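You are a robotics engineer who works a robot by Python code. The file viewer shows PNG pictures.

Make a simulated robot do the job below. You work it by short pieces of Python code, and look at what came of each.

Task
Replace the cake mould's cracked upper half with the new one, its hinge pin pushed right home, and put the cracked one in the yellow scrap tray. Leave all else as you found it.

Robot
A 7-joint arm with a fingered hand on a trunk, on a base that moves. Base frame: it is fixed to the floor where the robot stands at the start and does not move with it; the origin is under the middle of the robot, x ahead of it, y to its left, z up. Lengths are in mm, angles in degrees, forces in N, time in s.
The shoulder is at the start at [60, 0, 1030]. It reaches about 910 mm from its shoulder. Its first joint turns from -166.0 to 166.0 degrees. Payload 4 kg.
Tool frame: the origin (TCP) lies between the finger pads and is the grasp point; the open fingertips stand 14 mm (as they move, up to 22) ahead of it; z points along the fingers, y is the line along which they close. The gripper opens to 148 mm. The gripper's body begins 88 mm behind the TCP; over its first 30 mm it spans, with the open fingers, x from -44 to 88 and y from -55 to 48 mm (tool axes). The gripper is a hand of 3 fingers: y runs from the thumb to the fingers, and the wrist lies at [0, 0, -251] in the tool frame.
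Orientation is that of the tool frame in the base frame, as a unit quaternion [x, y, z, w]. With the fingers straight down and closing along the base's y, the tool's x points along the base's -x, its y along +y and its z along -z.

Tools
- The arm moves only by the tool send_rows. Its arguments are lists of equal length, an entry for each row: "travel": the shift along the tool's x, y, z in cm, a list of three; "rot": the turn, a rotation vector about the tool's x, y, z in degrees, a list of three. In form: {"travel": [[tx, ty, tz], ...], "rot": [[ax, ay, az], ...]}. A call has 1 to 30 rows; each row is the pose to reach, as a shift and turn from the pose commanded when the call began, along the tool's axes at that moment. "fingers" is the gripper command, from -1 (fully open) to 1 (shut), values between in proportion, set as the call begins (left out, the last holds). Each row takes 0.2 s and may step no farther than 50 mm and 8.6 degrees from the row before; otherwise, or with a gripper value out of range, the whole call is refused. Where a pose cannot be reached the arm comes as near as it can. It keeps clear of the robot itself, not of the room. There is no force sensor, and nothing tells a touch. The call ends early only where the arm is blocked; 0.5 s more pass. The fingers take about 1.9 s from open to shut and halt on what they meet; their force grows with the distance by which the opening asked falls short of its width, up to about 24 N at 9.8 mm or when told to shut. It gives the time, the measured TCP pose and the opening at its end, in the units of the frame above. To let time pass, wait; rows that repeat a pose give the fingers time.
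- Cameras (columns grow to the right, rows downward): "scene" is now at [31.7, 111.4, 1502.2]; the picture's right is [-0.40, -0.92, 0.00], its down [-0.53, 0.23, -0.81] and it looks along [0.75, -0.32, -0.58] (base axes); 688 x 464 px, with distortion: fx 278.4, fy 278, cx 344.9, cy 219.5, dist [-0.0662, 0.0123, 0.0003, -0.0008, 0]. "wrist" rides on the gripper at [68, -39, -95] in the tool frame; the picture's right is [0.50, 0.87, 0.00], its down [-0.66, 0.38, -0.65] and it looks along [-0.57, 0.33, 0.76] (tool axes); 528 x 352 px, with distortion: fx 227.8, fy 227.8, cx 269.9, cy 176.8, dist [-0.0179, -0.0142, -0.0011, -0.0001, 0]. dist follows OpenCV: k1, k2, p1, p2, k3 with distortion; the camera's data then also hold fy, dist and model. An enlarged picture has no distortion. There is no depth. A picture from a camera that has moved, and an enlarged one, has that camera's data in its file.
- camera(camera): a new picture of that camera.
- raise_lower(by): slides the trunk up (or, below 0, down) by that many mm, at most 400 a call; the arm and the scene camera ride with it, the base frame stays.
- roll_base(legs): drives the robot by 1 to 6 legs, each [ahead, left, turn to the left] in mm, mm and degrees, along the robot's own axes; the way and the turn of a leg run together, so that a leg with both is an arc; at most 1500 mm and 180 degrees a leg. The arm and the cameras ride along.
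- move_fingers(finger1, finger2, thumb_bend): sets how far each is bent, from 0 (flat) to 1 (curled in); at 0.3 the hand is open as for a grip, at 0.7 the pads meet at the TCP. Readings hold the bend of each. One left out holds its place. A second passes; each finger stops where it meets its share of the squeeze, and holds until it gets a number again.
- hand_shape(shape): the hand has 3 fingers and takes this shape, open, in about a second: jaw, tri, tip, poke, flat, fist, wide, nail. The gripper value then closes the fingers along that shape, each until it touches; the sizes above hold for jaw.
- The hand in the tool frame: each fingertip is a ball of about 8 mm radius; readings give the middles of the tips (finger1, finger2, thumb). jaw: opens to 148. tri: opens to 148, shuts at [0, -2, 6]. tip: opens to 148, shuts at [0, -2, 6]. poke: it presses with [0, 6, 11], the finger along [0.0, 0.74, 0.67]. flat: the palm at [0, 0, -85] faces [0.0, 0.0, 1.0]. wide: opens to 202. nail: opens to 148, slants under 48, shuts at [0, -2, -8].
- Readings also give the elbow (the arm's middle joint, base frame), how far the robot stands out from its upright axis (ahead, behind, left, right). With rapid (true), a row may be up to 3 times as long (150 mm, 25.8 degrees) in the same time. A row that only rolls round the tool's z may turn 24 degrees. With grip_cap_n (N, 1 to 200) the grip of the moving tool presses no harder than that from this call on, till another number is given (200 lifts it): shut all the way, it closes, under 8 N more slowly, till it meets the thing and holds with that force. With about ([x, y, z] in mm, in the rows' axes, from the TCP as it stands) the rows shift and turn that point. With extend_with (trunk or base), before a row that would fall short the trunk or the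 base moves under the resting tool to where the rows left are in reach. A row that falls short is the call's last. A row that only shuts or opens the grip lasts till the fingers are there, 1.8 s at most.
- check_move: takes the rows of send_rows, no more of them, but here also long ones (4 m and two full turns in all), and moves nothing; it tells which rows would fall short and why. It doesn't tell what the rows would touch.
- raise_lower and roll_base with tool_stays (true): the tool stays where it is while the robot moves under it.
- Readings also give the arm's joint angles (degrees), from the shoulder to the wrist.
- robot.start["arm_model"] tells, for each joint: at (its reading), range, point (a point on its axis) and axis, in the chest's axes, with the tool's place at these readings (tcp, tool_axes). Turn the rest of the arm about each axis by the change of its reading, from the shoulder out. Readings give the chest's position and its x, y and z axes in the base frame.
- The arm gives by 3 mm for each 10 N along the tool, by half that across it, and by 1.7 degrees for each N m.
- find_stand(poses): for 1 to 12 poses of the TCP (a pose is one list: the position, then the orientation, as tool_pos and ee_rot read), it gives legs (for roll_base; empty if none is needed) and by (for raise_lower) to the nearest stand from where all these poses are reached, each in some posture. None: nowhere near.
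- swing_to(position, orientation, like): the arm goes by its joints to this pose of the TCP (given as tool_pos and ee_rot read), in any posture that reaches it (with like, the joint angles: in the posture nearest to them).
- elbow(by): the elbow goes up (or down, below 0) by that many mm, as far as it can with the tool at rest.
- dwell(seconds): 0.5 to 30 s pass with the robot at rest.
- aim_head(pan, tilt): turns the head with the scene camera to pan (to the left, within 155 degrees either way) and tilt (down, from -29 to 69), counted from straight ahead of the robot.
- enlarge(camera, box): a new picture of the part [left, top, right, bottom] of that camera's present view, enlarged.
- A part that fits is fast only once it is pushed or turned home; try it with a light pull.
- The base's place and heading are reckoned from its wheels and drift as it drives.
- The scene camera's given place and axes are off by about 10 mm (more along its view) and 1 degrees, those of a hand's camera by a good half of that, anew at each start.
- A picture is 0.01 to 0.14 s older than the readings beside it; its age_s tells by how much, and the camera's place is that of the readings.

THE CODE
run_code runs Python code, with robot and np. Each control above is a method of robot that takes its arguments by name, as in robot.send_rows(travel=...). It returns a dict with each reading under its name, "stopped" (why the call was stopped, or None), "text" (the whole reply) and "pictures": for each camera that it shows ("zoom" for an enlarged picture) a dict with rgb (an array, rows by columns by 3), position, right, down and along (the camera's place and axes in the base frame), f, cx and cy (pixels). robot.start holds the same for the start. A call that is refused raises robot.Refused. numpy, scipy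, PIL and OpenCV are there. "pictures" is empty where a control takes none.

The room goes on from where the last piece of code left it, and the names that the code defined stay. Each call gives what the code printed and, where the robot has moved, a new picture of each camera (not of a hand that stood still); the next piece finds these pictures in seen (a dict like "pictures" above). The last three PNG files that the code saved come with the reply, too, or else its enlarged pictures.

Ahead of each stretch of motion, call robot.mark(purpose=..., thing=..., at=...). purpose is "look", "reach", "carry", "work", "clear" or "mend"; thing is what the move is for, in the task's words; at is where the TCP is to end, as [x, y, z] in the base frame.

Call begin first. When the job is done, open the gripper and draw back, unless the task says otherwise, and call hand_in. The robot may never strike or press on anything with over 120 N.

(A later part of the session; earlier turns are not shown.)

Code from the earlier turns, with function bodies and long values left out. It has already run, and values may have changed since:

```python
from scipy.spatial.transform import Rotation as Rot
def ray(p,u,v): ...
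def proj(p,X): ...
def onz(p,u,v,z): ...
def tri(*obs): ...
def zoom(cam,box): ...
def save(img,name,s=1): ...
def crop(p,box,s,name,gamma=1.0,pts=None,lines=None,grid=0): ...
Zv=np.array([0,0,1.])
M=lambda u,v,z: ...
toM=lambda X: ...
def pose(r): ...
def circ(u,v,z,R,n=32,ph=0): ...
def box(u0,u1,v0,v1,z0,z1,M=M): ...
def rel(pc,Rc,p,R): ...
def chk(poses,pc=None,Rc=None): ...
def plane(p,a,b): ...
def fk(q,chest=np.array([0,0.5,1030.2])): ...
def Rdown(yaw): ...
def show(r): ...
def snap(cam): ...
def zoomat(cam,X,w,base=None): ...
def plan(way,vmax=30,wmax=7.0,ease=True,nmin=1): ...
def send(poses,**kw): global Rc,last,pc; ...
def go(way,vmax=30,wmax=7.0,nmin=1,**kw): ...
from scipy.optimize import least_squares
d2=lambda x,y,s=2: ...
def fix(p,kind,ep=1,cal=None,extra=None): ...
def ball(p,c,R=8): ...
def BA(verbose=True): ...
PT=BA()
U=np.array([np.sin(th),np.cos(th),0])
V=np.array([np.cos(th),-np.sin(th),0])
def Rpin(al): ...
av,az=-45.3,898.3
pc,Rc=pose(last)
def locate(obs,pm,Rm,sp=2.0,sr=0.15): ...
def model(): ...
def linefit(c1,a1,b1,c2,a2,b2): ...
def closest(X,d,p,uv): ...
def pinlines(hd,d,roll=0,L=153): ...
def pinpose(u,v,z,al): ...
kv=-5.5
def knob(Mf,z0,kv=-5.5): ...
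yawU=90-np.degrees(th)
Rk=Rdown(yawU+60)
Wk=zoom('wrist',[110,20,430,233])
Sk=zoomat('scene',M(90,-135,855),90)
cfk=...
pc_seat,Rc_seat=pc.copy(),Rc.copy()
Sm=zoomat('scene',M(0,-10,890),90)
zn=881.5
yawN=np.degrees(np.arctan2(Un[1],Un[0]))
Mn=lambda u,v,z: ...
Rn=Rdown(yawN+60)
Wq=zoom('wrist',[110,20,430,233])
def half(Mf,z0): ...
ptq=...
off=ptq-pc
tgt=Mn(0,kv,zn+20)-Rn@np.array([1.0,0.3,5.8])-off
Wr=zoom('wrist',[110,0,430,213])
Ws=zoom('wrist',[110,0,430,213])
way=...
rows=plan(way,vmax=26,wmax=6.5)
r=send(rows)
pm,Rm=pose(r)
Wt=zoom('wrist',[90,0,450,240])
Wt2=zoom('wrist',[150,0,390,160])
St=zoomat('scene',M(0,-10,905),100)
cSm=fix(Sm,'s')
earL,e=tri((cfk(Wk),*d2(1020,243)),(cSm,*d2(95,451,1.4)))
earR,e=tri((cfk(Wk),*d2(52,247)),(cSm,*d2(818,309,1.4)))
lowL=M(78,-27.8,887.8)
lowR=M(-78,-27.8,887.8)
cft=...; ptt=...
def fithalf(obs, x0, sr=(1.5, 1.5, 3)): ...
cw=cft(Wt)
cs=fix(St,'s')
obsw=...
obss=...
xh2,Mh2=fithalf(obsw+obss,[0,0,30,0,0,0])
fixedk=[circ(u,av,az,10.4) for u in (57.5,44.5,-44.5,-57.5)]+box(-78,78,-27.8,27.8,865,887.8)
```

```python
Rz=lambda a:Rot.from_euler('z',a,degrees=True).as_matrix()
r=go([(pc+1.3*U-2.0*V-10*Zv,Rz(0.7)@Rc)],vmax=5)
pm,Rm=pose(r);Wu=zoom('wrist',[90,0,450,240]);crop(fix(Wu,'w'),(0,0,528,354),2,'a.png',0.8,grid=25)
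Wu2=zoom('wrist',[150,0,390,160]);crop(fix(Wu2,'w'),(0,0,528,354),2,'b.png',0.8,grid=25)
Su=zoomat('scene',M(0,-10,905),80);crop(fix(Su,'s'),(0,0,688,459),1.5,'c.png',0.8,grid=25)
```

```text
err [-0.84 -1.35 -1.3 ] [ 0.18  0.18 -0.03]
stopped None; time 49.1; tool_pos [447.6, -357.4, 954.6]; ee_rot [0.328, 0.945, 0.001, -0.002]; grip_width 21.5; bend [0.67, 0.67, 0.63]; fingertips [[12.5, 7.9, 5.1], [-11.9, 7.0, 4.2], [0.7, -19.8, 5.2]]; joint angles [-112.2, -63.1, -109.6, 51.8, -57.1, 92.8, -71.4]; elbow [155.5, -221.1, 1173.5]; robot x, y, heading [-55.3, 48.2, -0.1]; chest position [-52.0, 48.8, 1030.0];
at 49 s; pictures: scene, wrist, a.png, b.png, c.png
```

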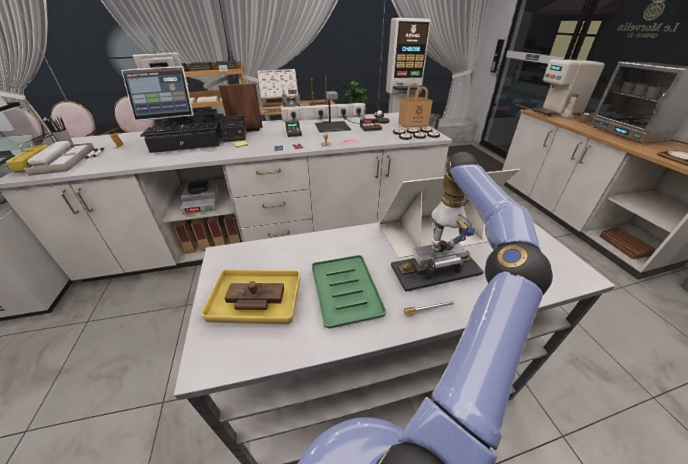

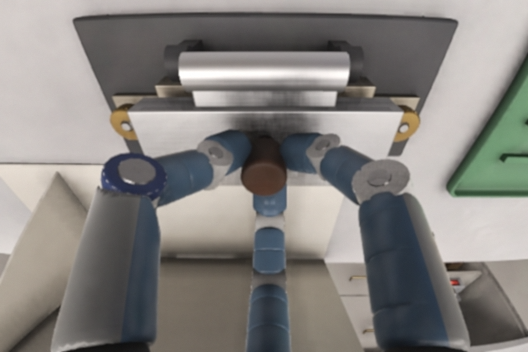

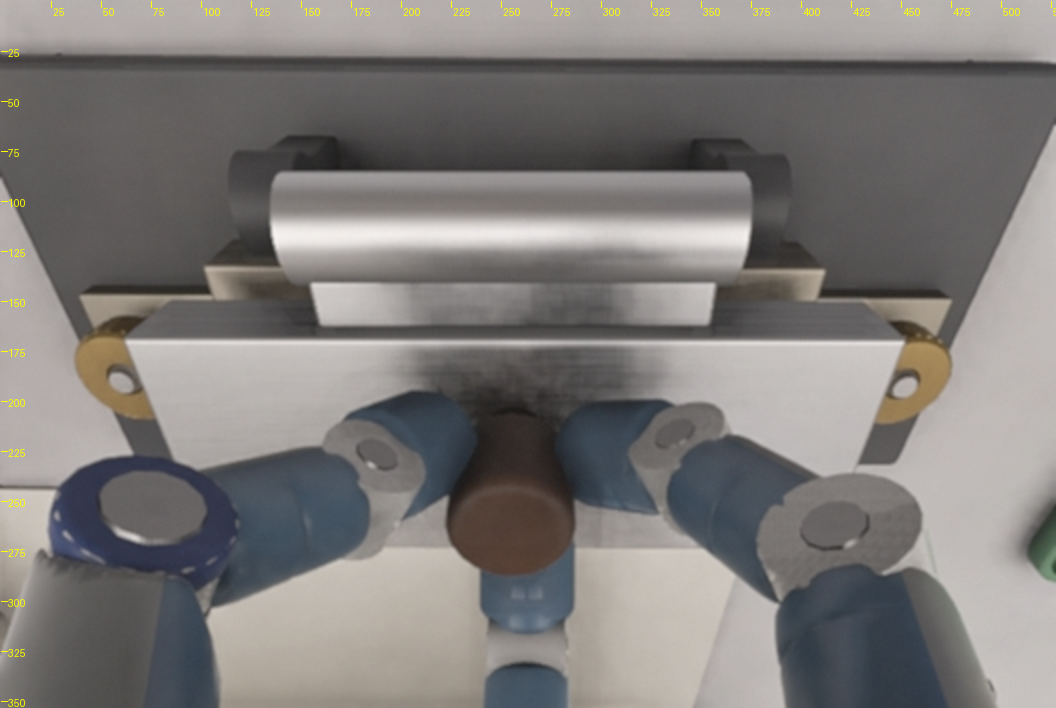

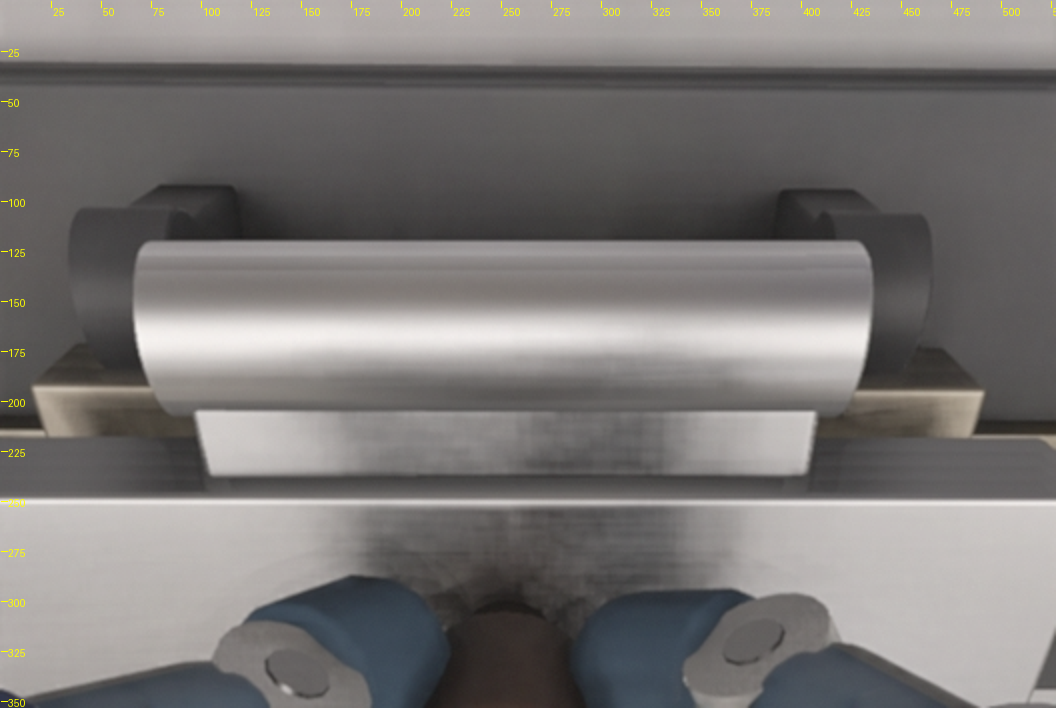

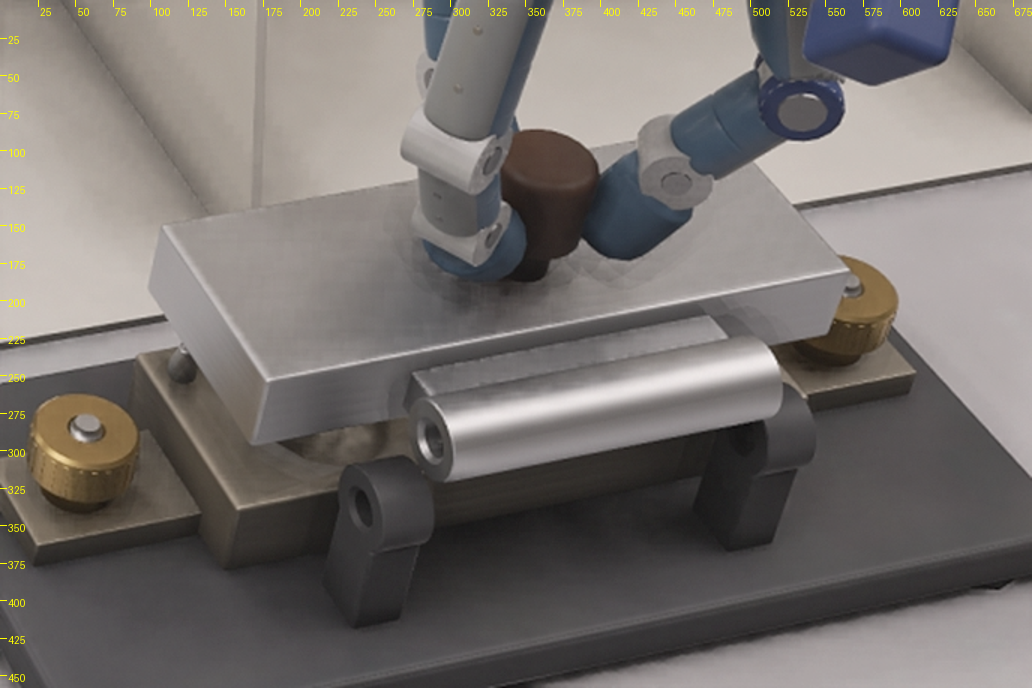

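```python
ptu,Rtu,cfu=locate([(Wu,earL,d2(951,299)),(Wu,earR,d2(80,294)),(Wu2,lowL,d2(984,391)),(Wu2,lowR,d2(32,385)),(Wu,PT['sl'],d2(905,386)),(Wu,PT['sr'],d2(120,381))],pm,Rm,sp=4,sr=0.3)
cw=cfu(Wu);cs=fix(Su,'s')
obsw=[(cw,(78,-27.8,908.6),d2(904,342)),(cw,(-78,-27.8,908.6),d2(125,340)),(cw,(78,-27.8,887.8),d2(863,303)),(cw,(-78,-27.8,887.8),d2(166,300)),(cw,(0,27.8,908.6),d2(519,547))]
obss=[(cs,(78,27.8,908.6),d2(162,227,1.5)),(cs,(78,-27.8,908.6),d2(268,380,1.5)),(cs,(-78,-27.8,908.6),d2(850,270,1.5)),(cs,(78,-27.8,887.8),d2(254,445,1.5))]
xh,Mh=fithalf(obsw,[0,0,20,0,0,0]);xh2,Mh2=fithalf(obsw+obss,[0,0,20,0,0,0])
c2=cfu(Wu2)
print('posts outer',toM(onz(c2,*d2(932,262),901))[0],toM(onz(c2,*d2(68,260),901))[0],'knuckle ends',toM(onz(c2,*d2(873,297),901+xh2[2]))[0],toM(onz(c2,*d2(133,293),901+xh2[2]))[0])
print('post near edge',toM(onz(c2,*d2(880,214),901)),toM(onz(c2,*d2(130,208),901)),'knuckle near edge',toM(onz(c2,*d2(850,241),901+xh2[2])),toM(onz(c2,*d2(160,240),901+xh2[2])))
```

```text
corr [ 2.05 -2.84  1.32  0.03  0.    0.03] res [-0.3  0.1  0.5  0.8  0.8  0.2 -2.  -0.1 -0.5 -0.2  0.9 -0.6] sd [0.43 0.62 0.48 0.25 0.29 0.14]
half [ 1.52 -0.07 21.31 -0.29 -0.98 -0.21] res [ 0.4  0.2 -0.6  0.1 -0.4 -0.1  0.8  0.  -0.2 -0.3] sd [0.63 0.28 0.45 0.72 0.82 0.4 ]
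half [ 0.66 -0.25 21.05 -0.28  0.02  0.32] res [-0.1 -0.8 -0.8 -0.4 -0.3 -1.2  1.2 -0.2 -1.3 -0.9  0.  -0.2 -0.2 -0.1
 -0.6 -1.3 -0.5 -1.1] sd [0.19 0.25 0.38 0.53 0.27 0.17]
posts outer 59.05250066761202 -60.28288142700346 knuckle ends 45.10703585068401 -44.47900913887696
post near edge [ 50.47 -55.57 901.  ] [-50.06 -55.63 901.  ] knuckle near edge [ 40.98 -56.69 922.05] [-39.83 -56.27 922.05]
at 49 s; pictures: none, as the robot has not moved
```

```python
p4=pc-0.8*U+0.5*V;R4=Rz(-0.2)@Rc
r=send([(p4-s*Zv,R4) for s in (0.5,3,7,11)])
pm,Rm=pose(r);Wv=zoom('wrist',[90,0,450,240]);crop(fix(Wv,'w'),(0,0,528,354),2,'a.png',0.8,grid=25)
Wv2=zoom('wrist',[130,0,400,180]);crop(fix(Wv2,'w'),(0,0,528,354),2,'b.png',0.8,grid=25)
Sv=zoomat('scene',M(0,-10,905),80);crop(fix(Sv,'s'),(0,0,688,459),1.5,'c.png',0.8,grid=25)
```

```text
err [-2.21 -1.68 -0.9 ] [0.18 0.18 0.17]
stopped None; time 50.4; tool_pos [446.6, -358.6, 944.0]; ee_rot [0.328, 0.945, 0.001, -0.002]; grip_width 21.5; bend [0.67, 0.67, 0.63]; fingertips [[12.5, 7.9, 5.1], [-11.9, 7.0, 4.2], [0.7, -19.8, 5.2]]; joint angles [-111.6, -63.7, -109.8, 53.3, -57.4, 91.5, -70.9]; elbow [153.9, -223.4, 1167.0]; robot x, y, heading [-55.3, 48.2, -0.1]; chest position [-52.0, 48.8, 1030.0];
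at 50 s; pictures: scene, wrist, a.png, b.png, c.png
```

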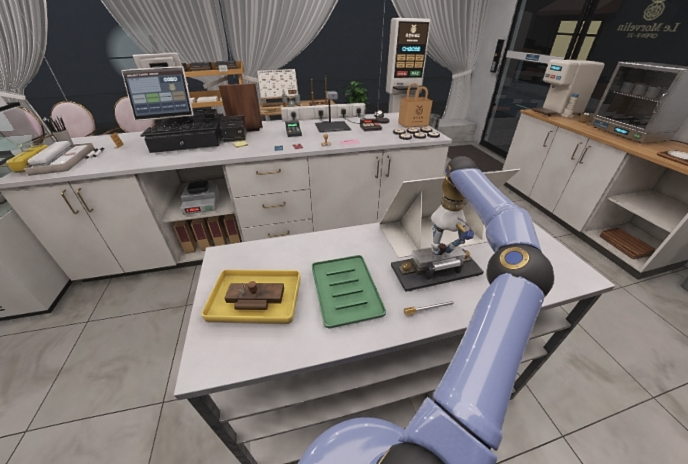

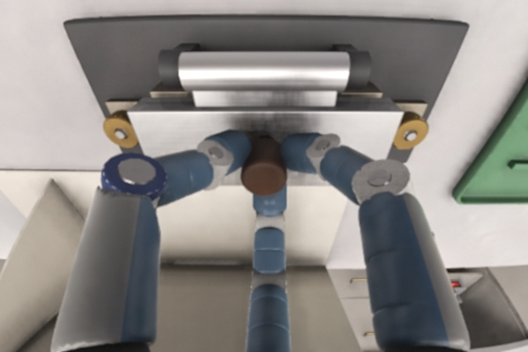

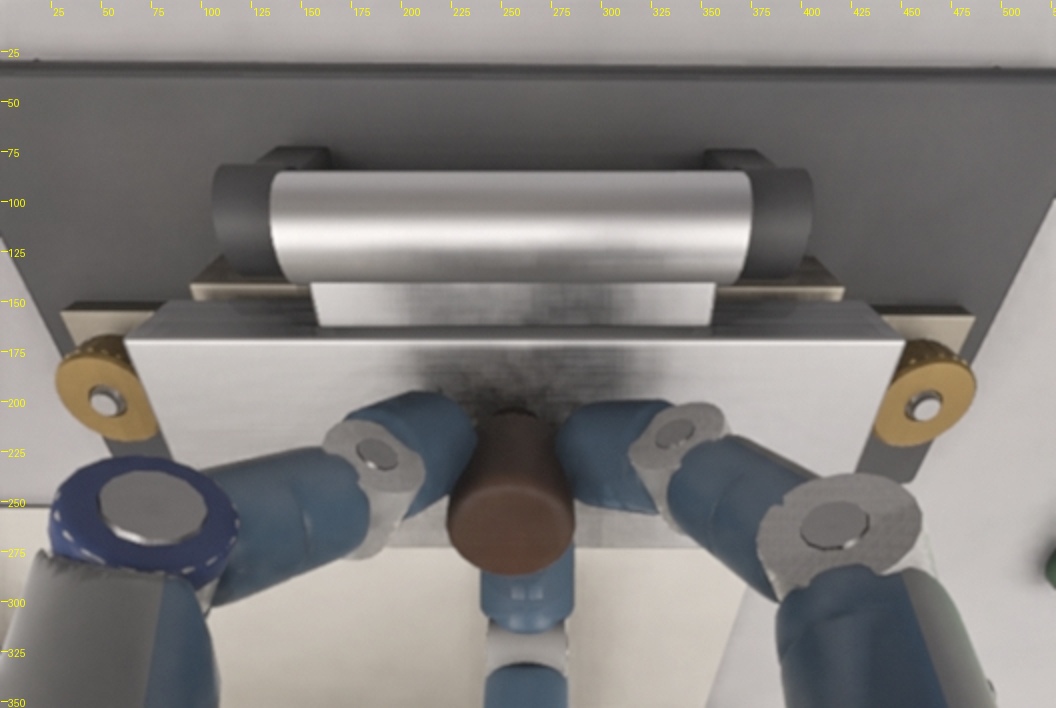

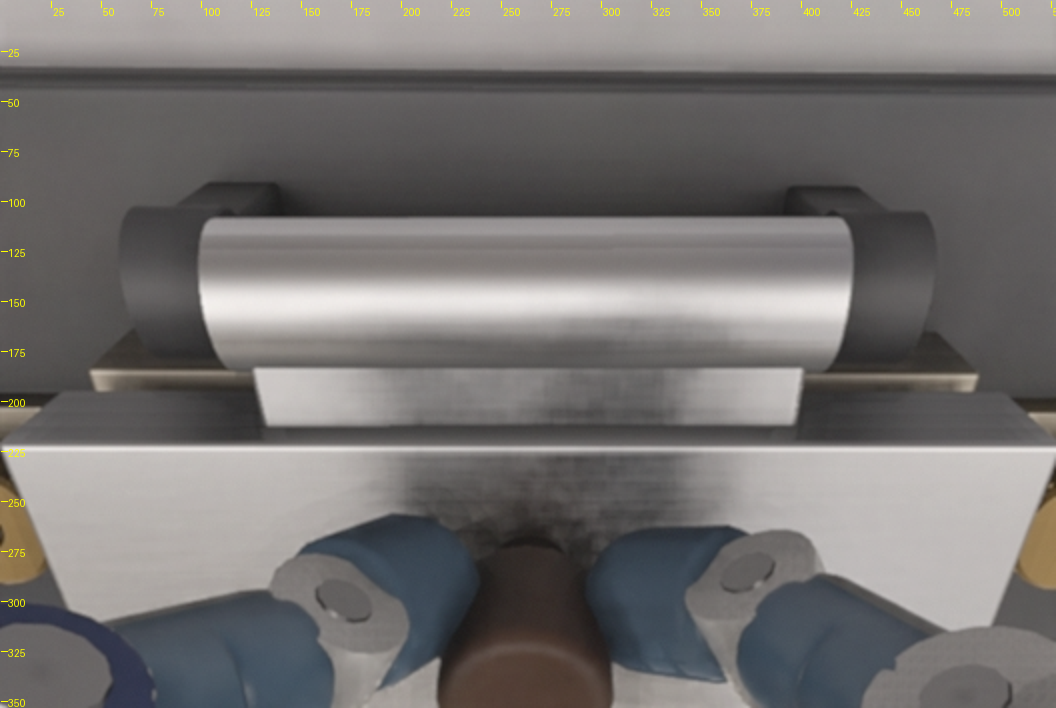

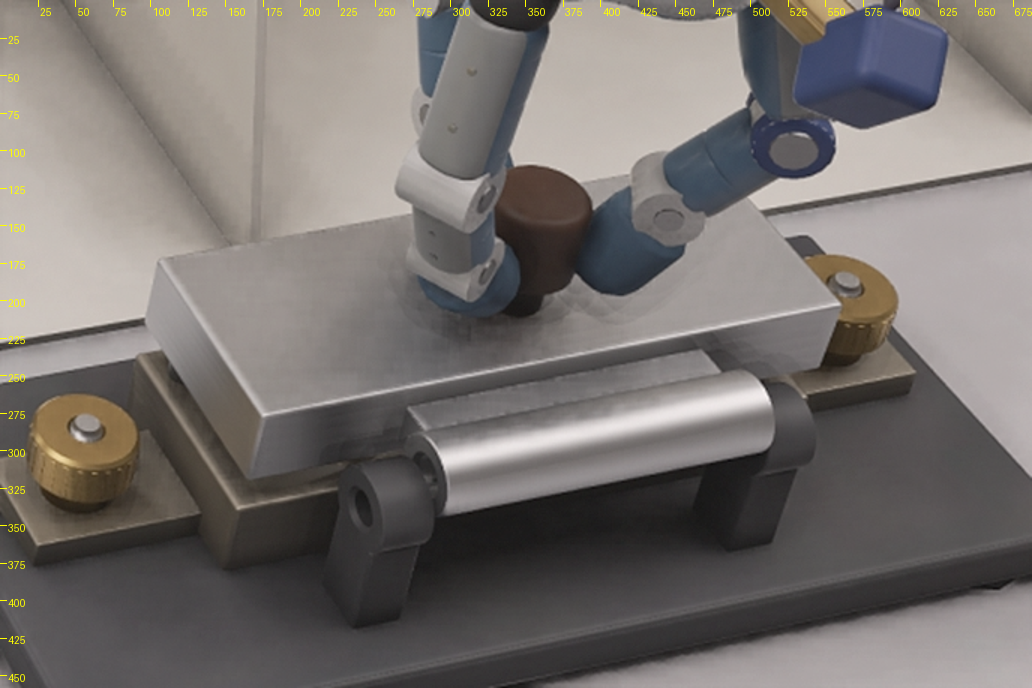

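```python
R5=Rz(-0.15)@Rc
r=send([(p4-s*Zv,R5) for s in (14,17,20,22.5,23.5)])
pm,Rm=pose(r);Ww=zoom('wrist',[90,0,450,240]);crop(fix(Ww,'w'),(0,0,528,354),2,'a.png',0.8,grid=25)
Ww2=zoom('wrist',[130,0,400,180]);crop(fix(Ww2,'w'),(0,0,528,354),2,'b.png',0.8,grid=25)
Sw=zoomat('scene',M(0,-10,905),80);crop(fix(Sw,'s'),(0,0,688,459),1.5,'c.png',0.8,grid=25)
```

```text
err [-2.61 -0.48  1.5 ] [0.15 0.07 0.32]
stopped None; time 51.5; tool_pos [446.2, -357.4, 933.9]; ee_rot [0.328, 0.945, 0.001, -0.001]; grip_width 21.5; bend [0.67, 0.67, 0.63]; fingertips [[13.2, 8.0, 5.1], [-11.9, 7.0, 4.2], [0.7, -19.8, 5.2]]; joint angles [-111.0, -64.1, -109.9, 55.1, -57.7, 90.1, -70.1]; elbow [151.7, -226.3, 1165.3]; robot x, y, heading [-55.3, 48.2, -0.1]; chest position [-52.0, 48.8, 1030.1];
at 52 s; pictures: scene, wrist, a.png, b.png, c.png
```

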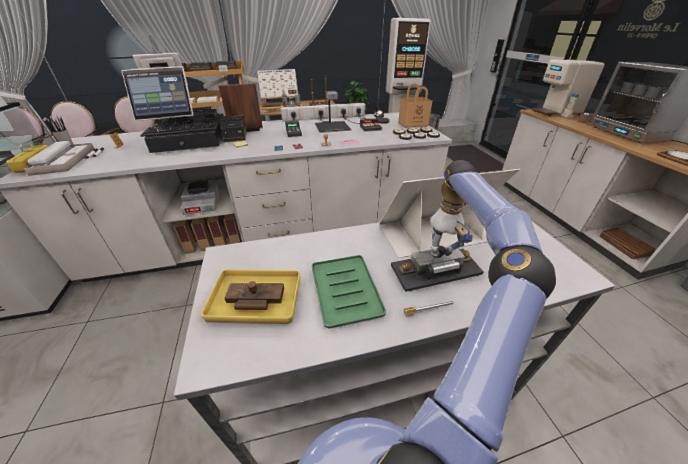

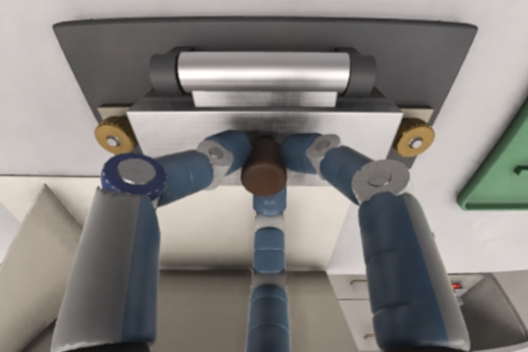

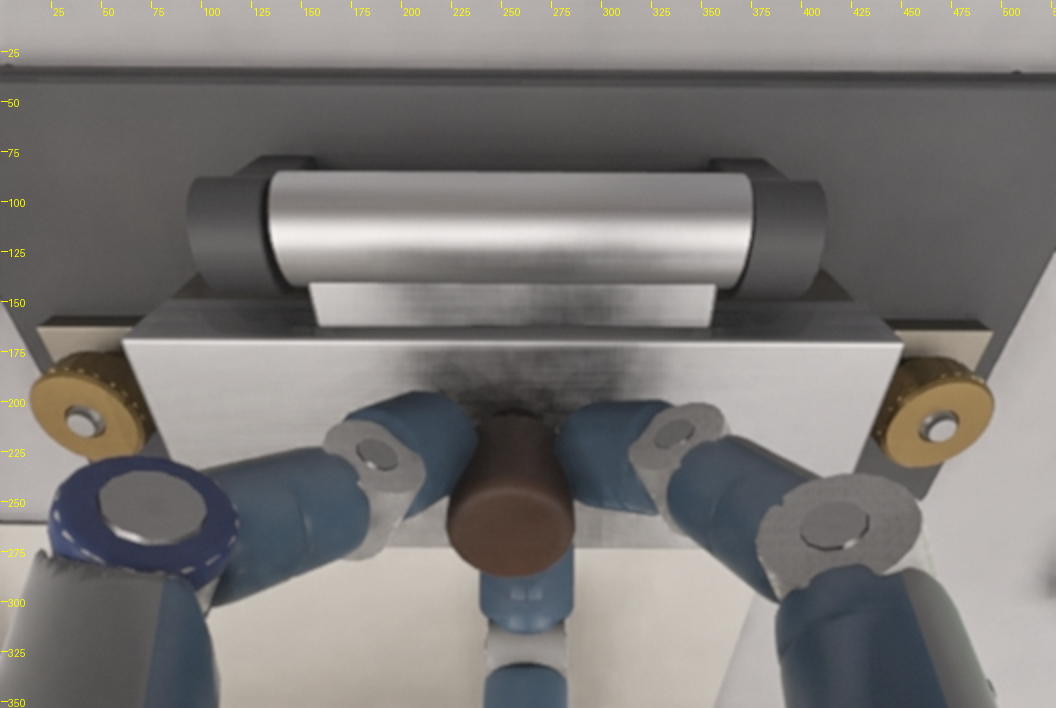

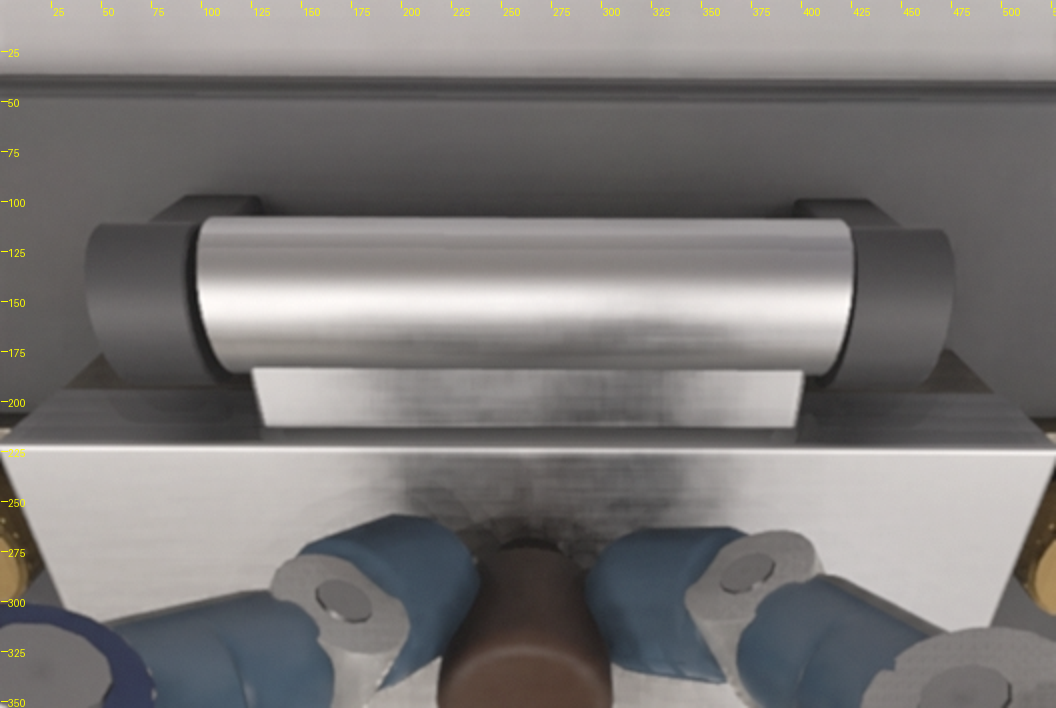

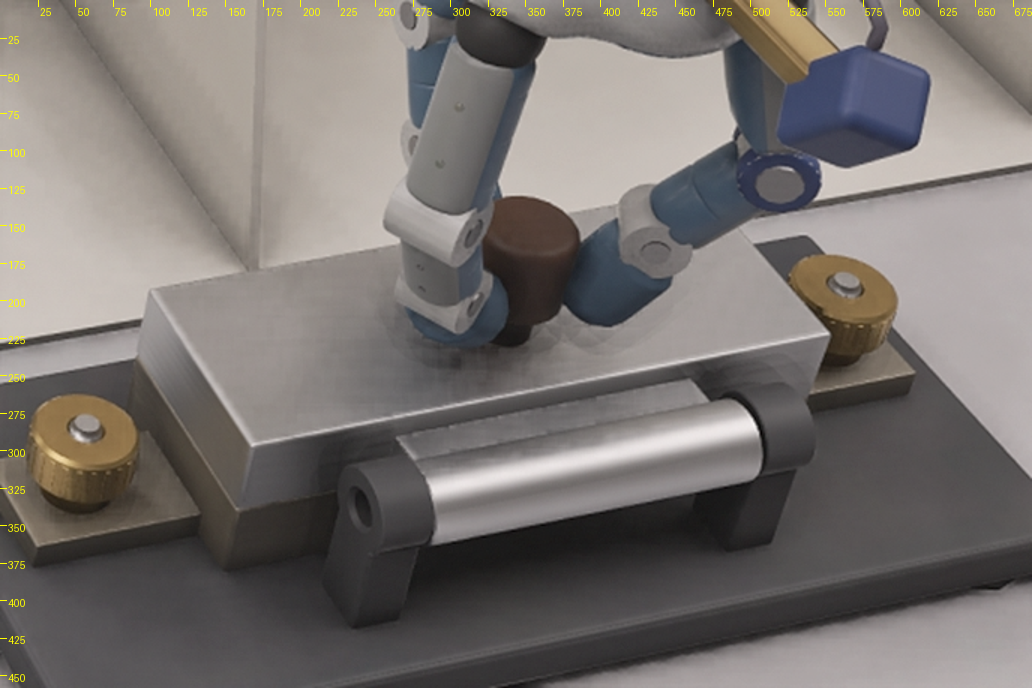

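```python
r=send([(pc+1.5*Zv+0.6*V,Rc),(pc+1.5*Zv+1.4*V,Rc)])
pm,Rm=pose(r)
Wx=zoom('wrist',[130,0,400,180]);crop(fix(Wx,'w'),(0,0,528,354),2,'b.png',0.8,grid=25)
Sx=zoomat('scene',M(0,-10,905),80);crop(fix(Sx,'s'),(0,0,688,459),1.5,'c.png',0.8,grid=25)
```

```text
err [-3.49 -0.56 -0.1 ] [0.18 0.18 0.32]
stopped None; time 52.2; tool_pos [446.7, -357.7, 933.8]; ee_rot [0.328, 0.945, 0.001, -0.002]; grip_width 21.5; bend [0.67, 0.67, 0.63]; fingertips [[13.2, 8.0, 5.1], [-11.9, 7.0, 4.2], [-0.4, -19.0, 5.4]]; joint angles [-111.3, -64.3, -110.0, 54.5, -57.7, 90.4, -70.3]; elbow [152.0, -226.2, 1164.5]; robot x, y, heading [-55.3, 48.3, -0.1]; chest position [-52.1, 49.0, 1030.0];
at 52 s; pictures: scene, wrist, b.png, c.png
```

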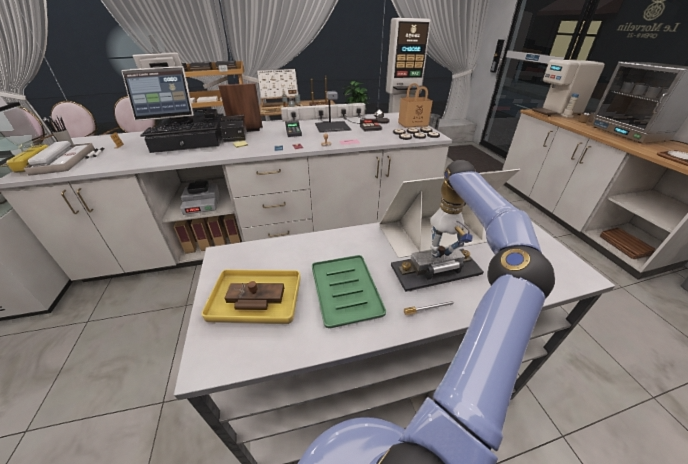

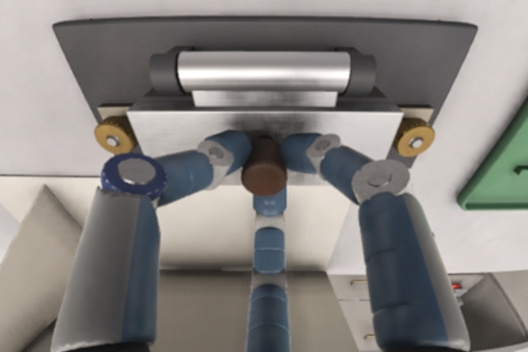

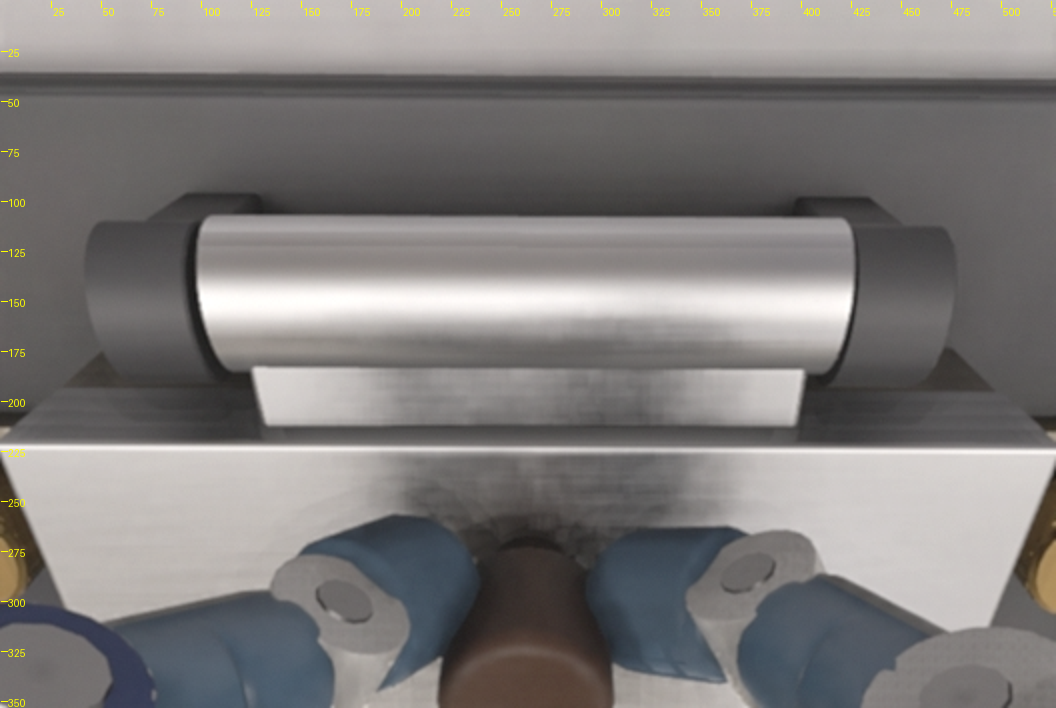

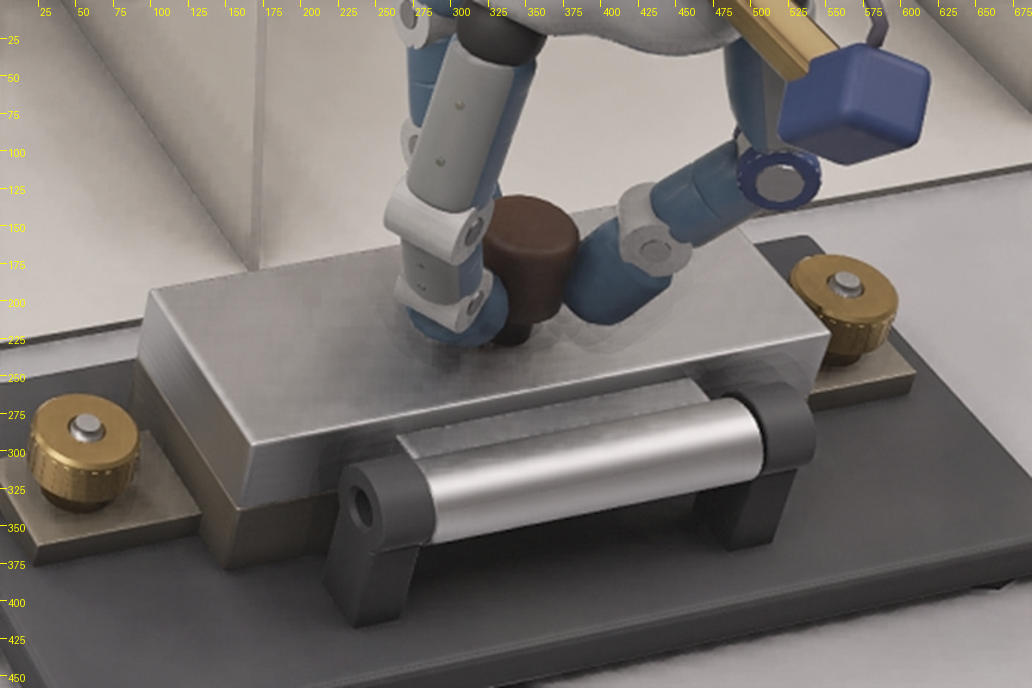

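```python
r=send([(pc+0.8*Zv+0.8*V,Rc),(pc+0.8*Zv+1.5*V,Rc)])
pm,Rm=pose(r)
Wx=zoom('wrist',[130,0,400,180]);crop(fix(Wx,'w'),(0,0,528,354),2,'b.png',0.8,grid=25)
Sx=zoomat('scene',M(0,-10,905),80);crop(fix(Sx,'s'),(0,0,688,459),1.5,'c.png',0.8,grid=25)
```

```text
err [-3.27 -2.33  0.1 ] [0.22 0.29 0.17]
stopped None; time 53.0; tool_pos [448.4, -359.7, 934.8]; ee_rot [0.329, 0.944, 0.001, -0.003]; grip_width 21.5; bend [0.67, 0.67, 0.63]; fingertips [[13.2, 8.0, 5.1], [-11.9, 7.0, 4.2], [0.3, -20.0, 5.5]]; joint angles [-111.8, -64.5, -110.1, 53.5, -57.8, 90.7, -70.7]; elbow [155.6, -225.2, 1165.6]; robot x, y, heading [-55.3, 48.2, -0.1]; chest position [-52.0, 48.9, 1030.0];
at 53 s; pictures: scene, wrist, b.png, c.png
```

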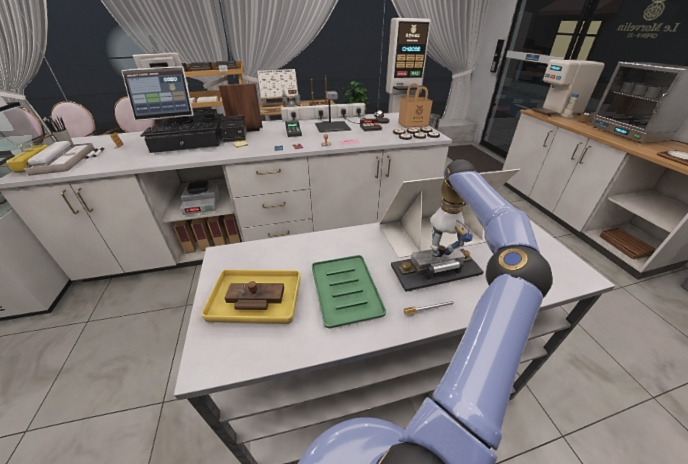

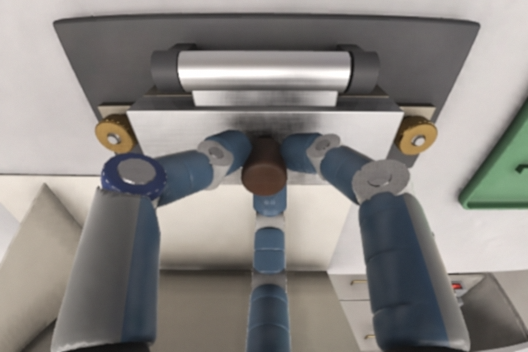

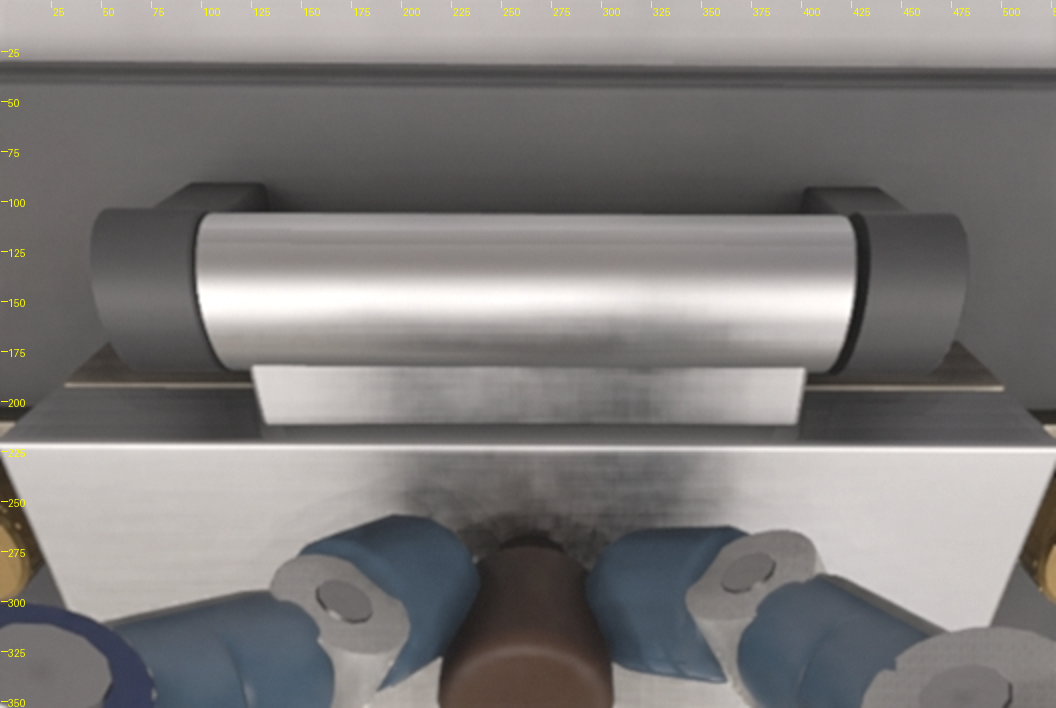

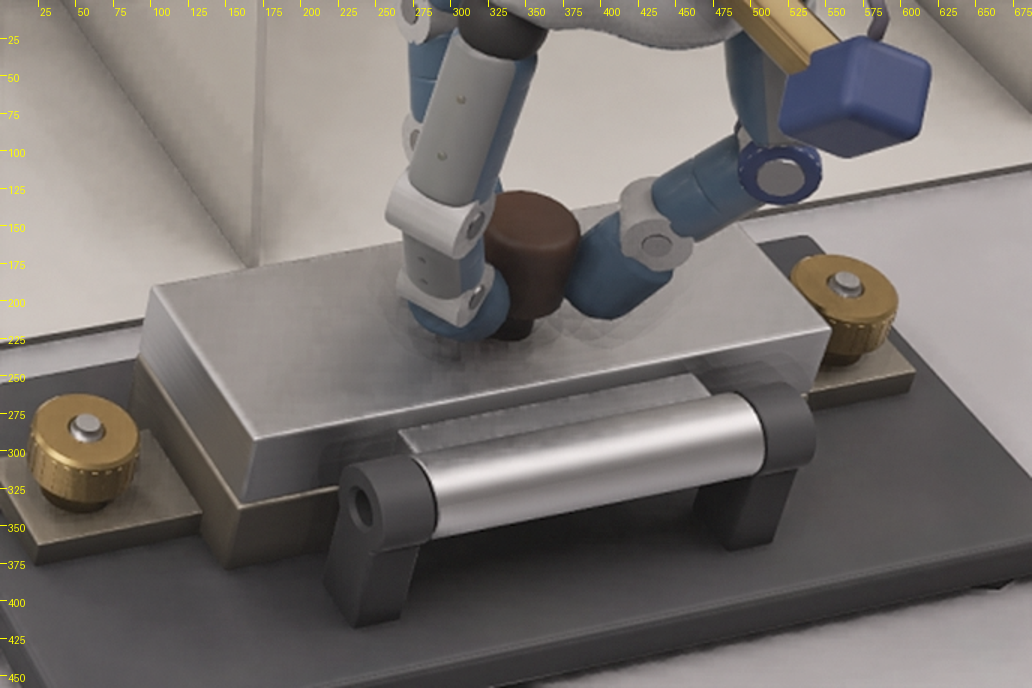

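```python
cs=fix(Sk,'s');hd0=onz(cs,*d2(218,376,1.4),858);tp0=onz(cs,*d2(719,287,1.4),852.5)
dp=(hd0-tp0);print(toM(hd0),toM(tp0),np.linalg.norm(dp));dp/=np.linalg.norm(dp);yawP=np.degrees(np.arctan2(dp[1],dp[0]));print(yawP,yawU)
robot.mark(purpose='clear',thing='new upper half',at=[float(x) for x in pc+36*Zv])
r=send([(pc-1.0*Zv,Rc)])
r=send([(pc,Rc)],fingers=0.3)
```

```text
[ 167.98 -136.81  858.  ] [  17.22 -140.77  852.5 ] 150.92133441693423
79.54572615339929 81.05
err [-2.87 -2.43  0.9 ] [0.18 0.18 0.32]
stopped None; time 53.5; tool_pos [448.8, -359.8, 934.6]; ee_rot [0.328, 0.945, 0.001, -0.002]; grip_width 21.5; bend [0.67, 0.67, 0.63]; fingertips [[13.2, 8.0, 5.1], [-11.9, 7.0, 4.2], [0.3, -20.0, 5.5]]; joint angles [-111.8, -64.5, -110.1, 53.5, -57.9, 90.6, -70.7]; elbow [155.6, -225.2, 1165.6]; robot x, y, heading [-55.3, 48.2, -0.1]; chest position [-52.1, 48.9, 1030.1]; 
err [-2.87 -2.53  0.6 ] [0.18 0.18 0.32]
stopped None; time 54.8; tool_pos [448.8, -359.9, 934.3]; ee_rot [0.328, 0.945, 0.001, -0.002]; grip_width 53.1; bend [0.56, 0.56, 0.55]; fingertips [[28.2, 16.7, 5.6], [-28.7, 17.1, 5.9], [-0.6, -35.8, 5.1]]; joint angles [-111.8, -64.6, -110.1, 53.5, -57.9, 90.6, -70.7]; elbow [154.1, -226.2, 1162.2]; robot x, y, heading [-55.3, 48.2, -0.1]; chest position [-52.2, 49.0, 1030.0];
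at 55 s; pictures: scene, wrist
```

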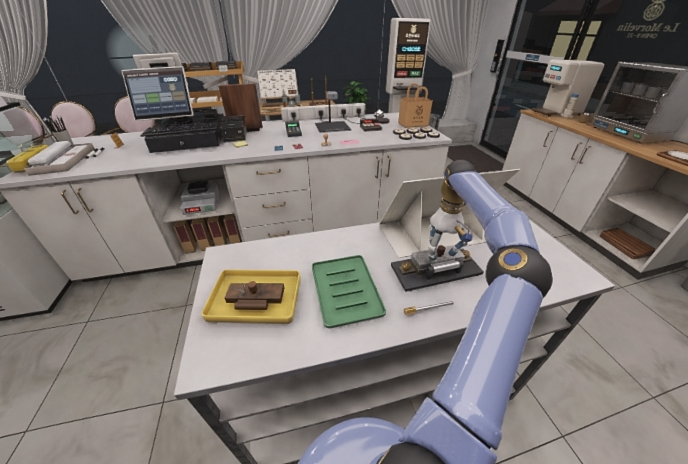

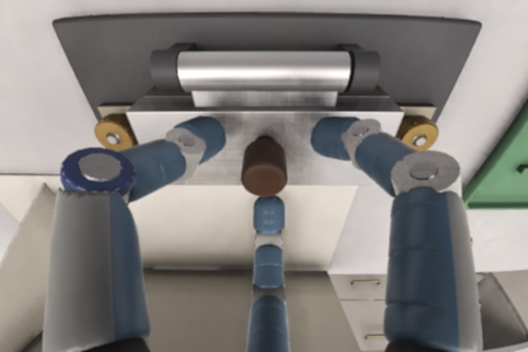

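```python
def Raxis(d,al):
    d=d/np.linalg.norm(d);v=np.cross(d,Zv);v/=np.linalg.norm(v);up=np.cross(v,d);a=np.radians(al)
    return np.stack([d,np.cos(a)*v+np.sin(a)*up,np.sin(a)*v-np.cos(a)*up],1)
Rp=Raxis(dp,0);hc=hd0-14.5*dp;pin_g=np.array([0,-12.0,7.0])
pgp=hc-Rp@pin_g;print(toM(pgp))
way=[(pc+34*Zv,Rc),(M(45,-45,970),Rdown(yawU+45)),(M(135,-118,925),Rdown(yawU+6)),(pgp+22*Zv,Rp)]
rows=plan(way,vmax=28,wmax=7);print(len(rows),chk(rows,pc,Rc)['text'])
robot.mark(purpose='reach',thing='hinge pin',at=[float(x) for x in pgp])
r=send(rows)
r=robot.move_fingers(finger1=0.655,finger2=0.655);last=r;show(r)
pm,Rm=pose(r)
Wy=zoom('wrist',[130,85,400,265]);crop(fix(Wy,'w'),(0,0,528,354),2,'a.png',0.7,grid=25,lines=pinlines(hd0,dp,np.pi/8,151))
Wy2=zoom('wrist',[200,90,310,163]);crop(fix(Wy2,'w'),(0,0,528,354),2,'b.png',0.7,grid=25)
Sy=zoomat('scene',M(110,-110,860),110);crop(fix(Sy,'s'),(0,0,688,459),1.4,'c.png',0.7,grid=25)
```

```text
[ 152.93 -125.2   864.47]
12 every row is in reach
fingertips at the last pose, as now bent (base frame): [[374.0, -168.0, 881.0], [363.0, -225.0, 879.0], [317.0, -187.0, 881.0]]
err [-2.84 -1.34  1.23] [0.22 0.33 0.07]
stopped None; time 57.7; tool_pos [351.4, -193.9, 887.7]; ee_rot [0.768, 0.64, 0.013, -0.015]; grip_width 53.3; bend [0.56, 0.56, 0.55]; fingertips [[28.2, 16.7, 5.6], [-28.7, 17.1, 5.9], [-0.5, -33.6, 4.6]]; joint angles [-93.9, -41.5, -112.7, 109.5, -42.0, 60.5, 9.7]; elbow [57.2, -182.0, 1275.5]; robot x, y, heading [-55.3, 48.2, -0.1]; chest position [-51.2, 49.1, 1031.5]; 
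stopped None; time 58.5; tool_pos [351.6, -194.0, 888.0]; ee_rot [0.767, 0.641, 0.014, -0.015]; grip_width 31.0; bend [0.65, 0.65, 0.55]; fingertips [[15.4, 9.0, 5.5], [-14.5, 8.9, 6.5], [-0.5, -33.6, 4.6]]; joint angles [-93.8, -41.5, -112.6, 109.5, -42.0, 60.6, 9.6]; elbow [57.2, -182.0, 1275.5]; robot x, y, heading [-55.3, 48.2, -0.1]; chest position [-51.2, 49.2, 1031.4];
at 59 s; pictures: scene, wrist, a.png, b.png, c.png
```

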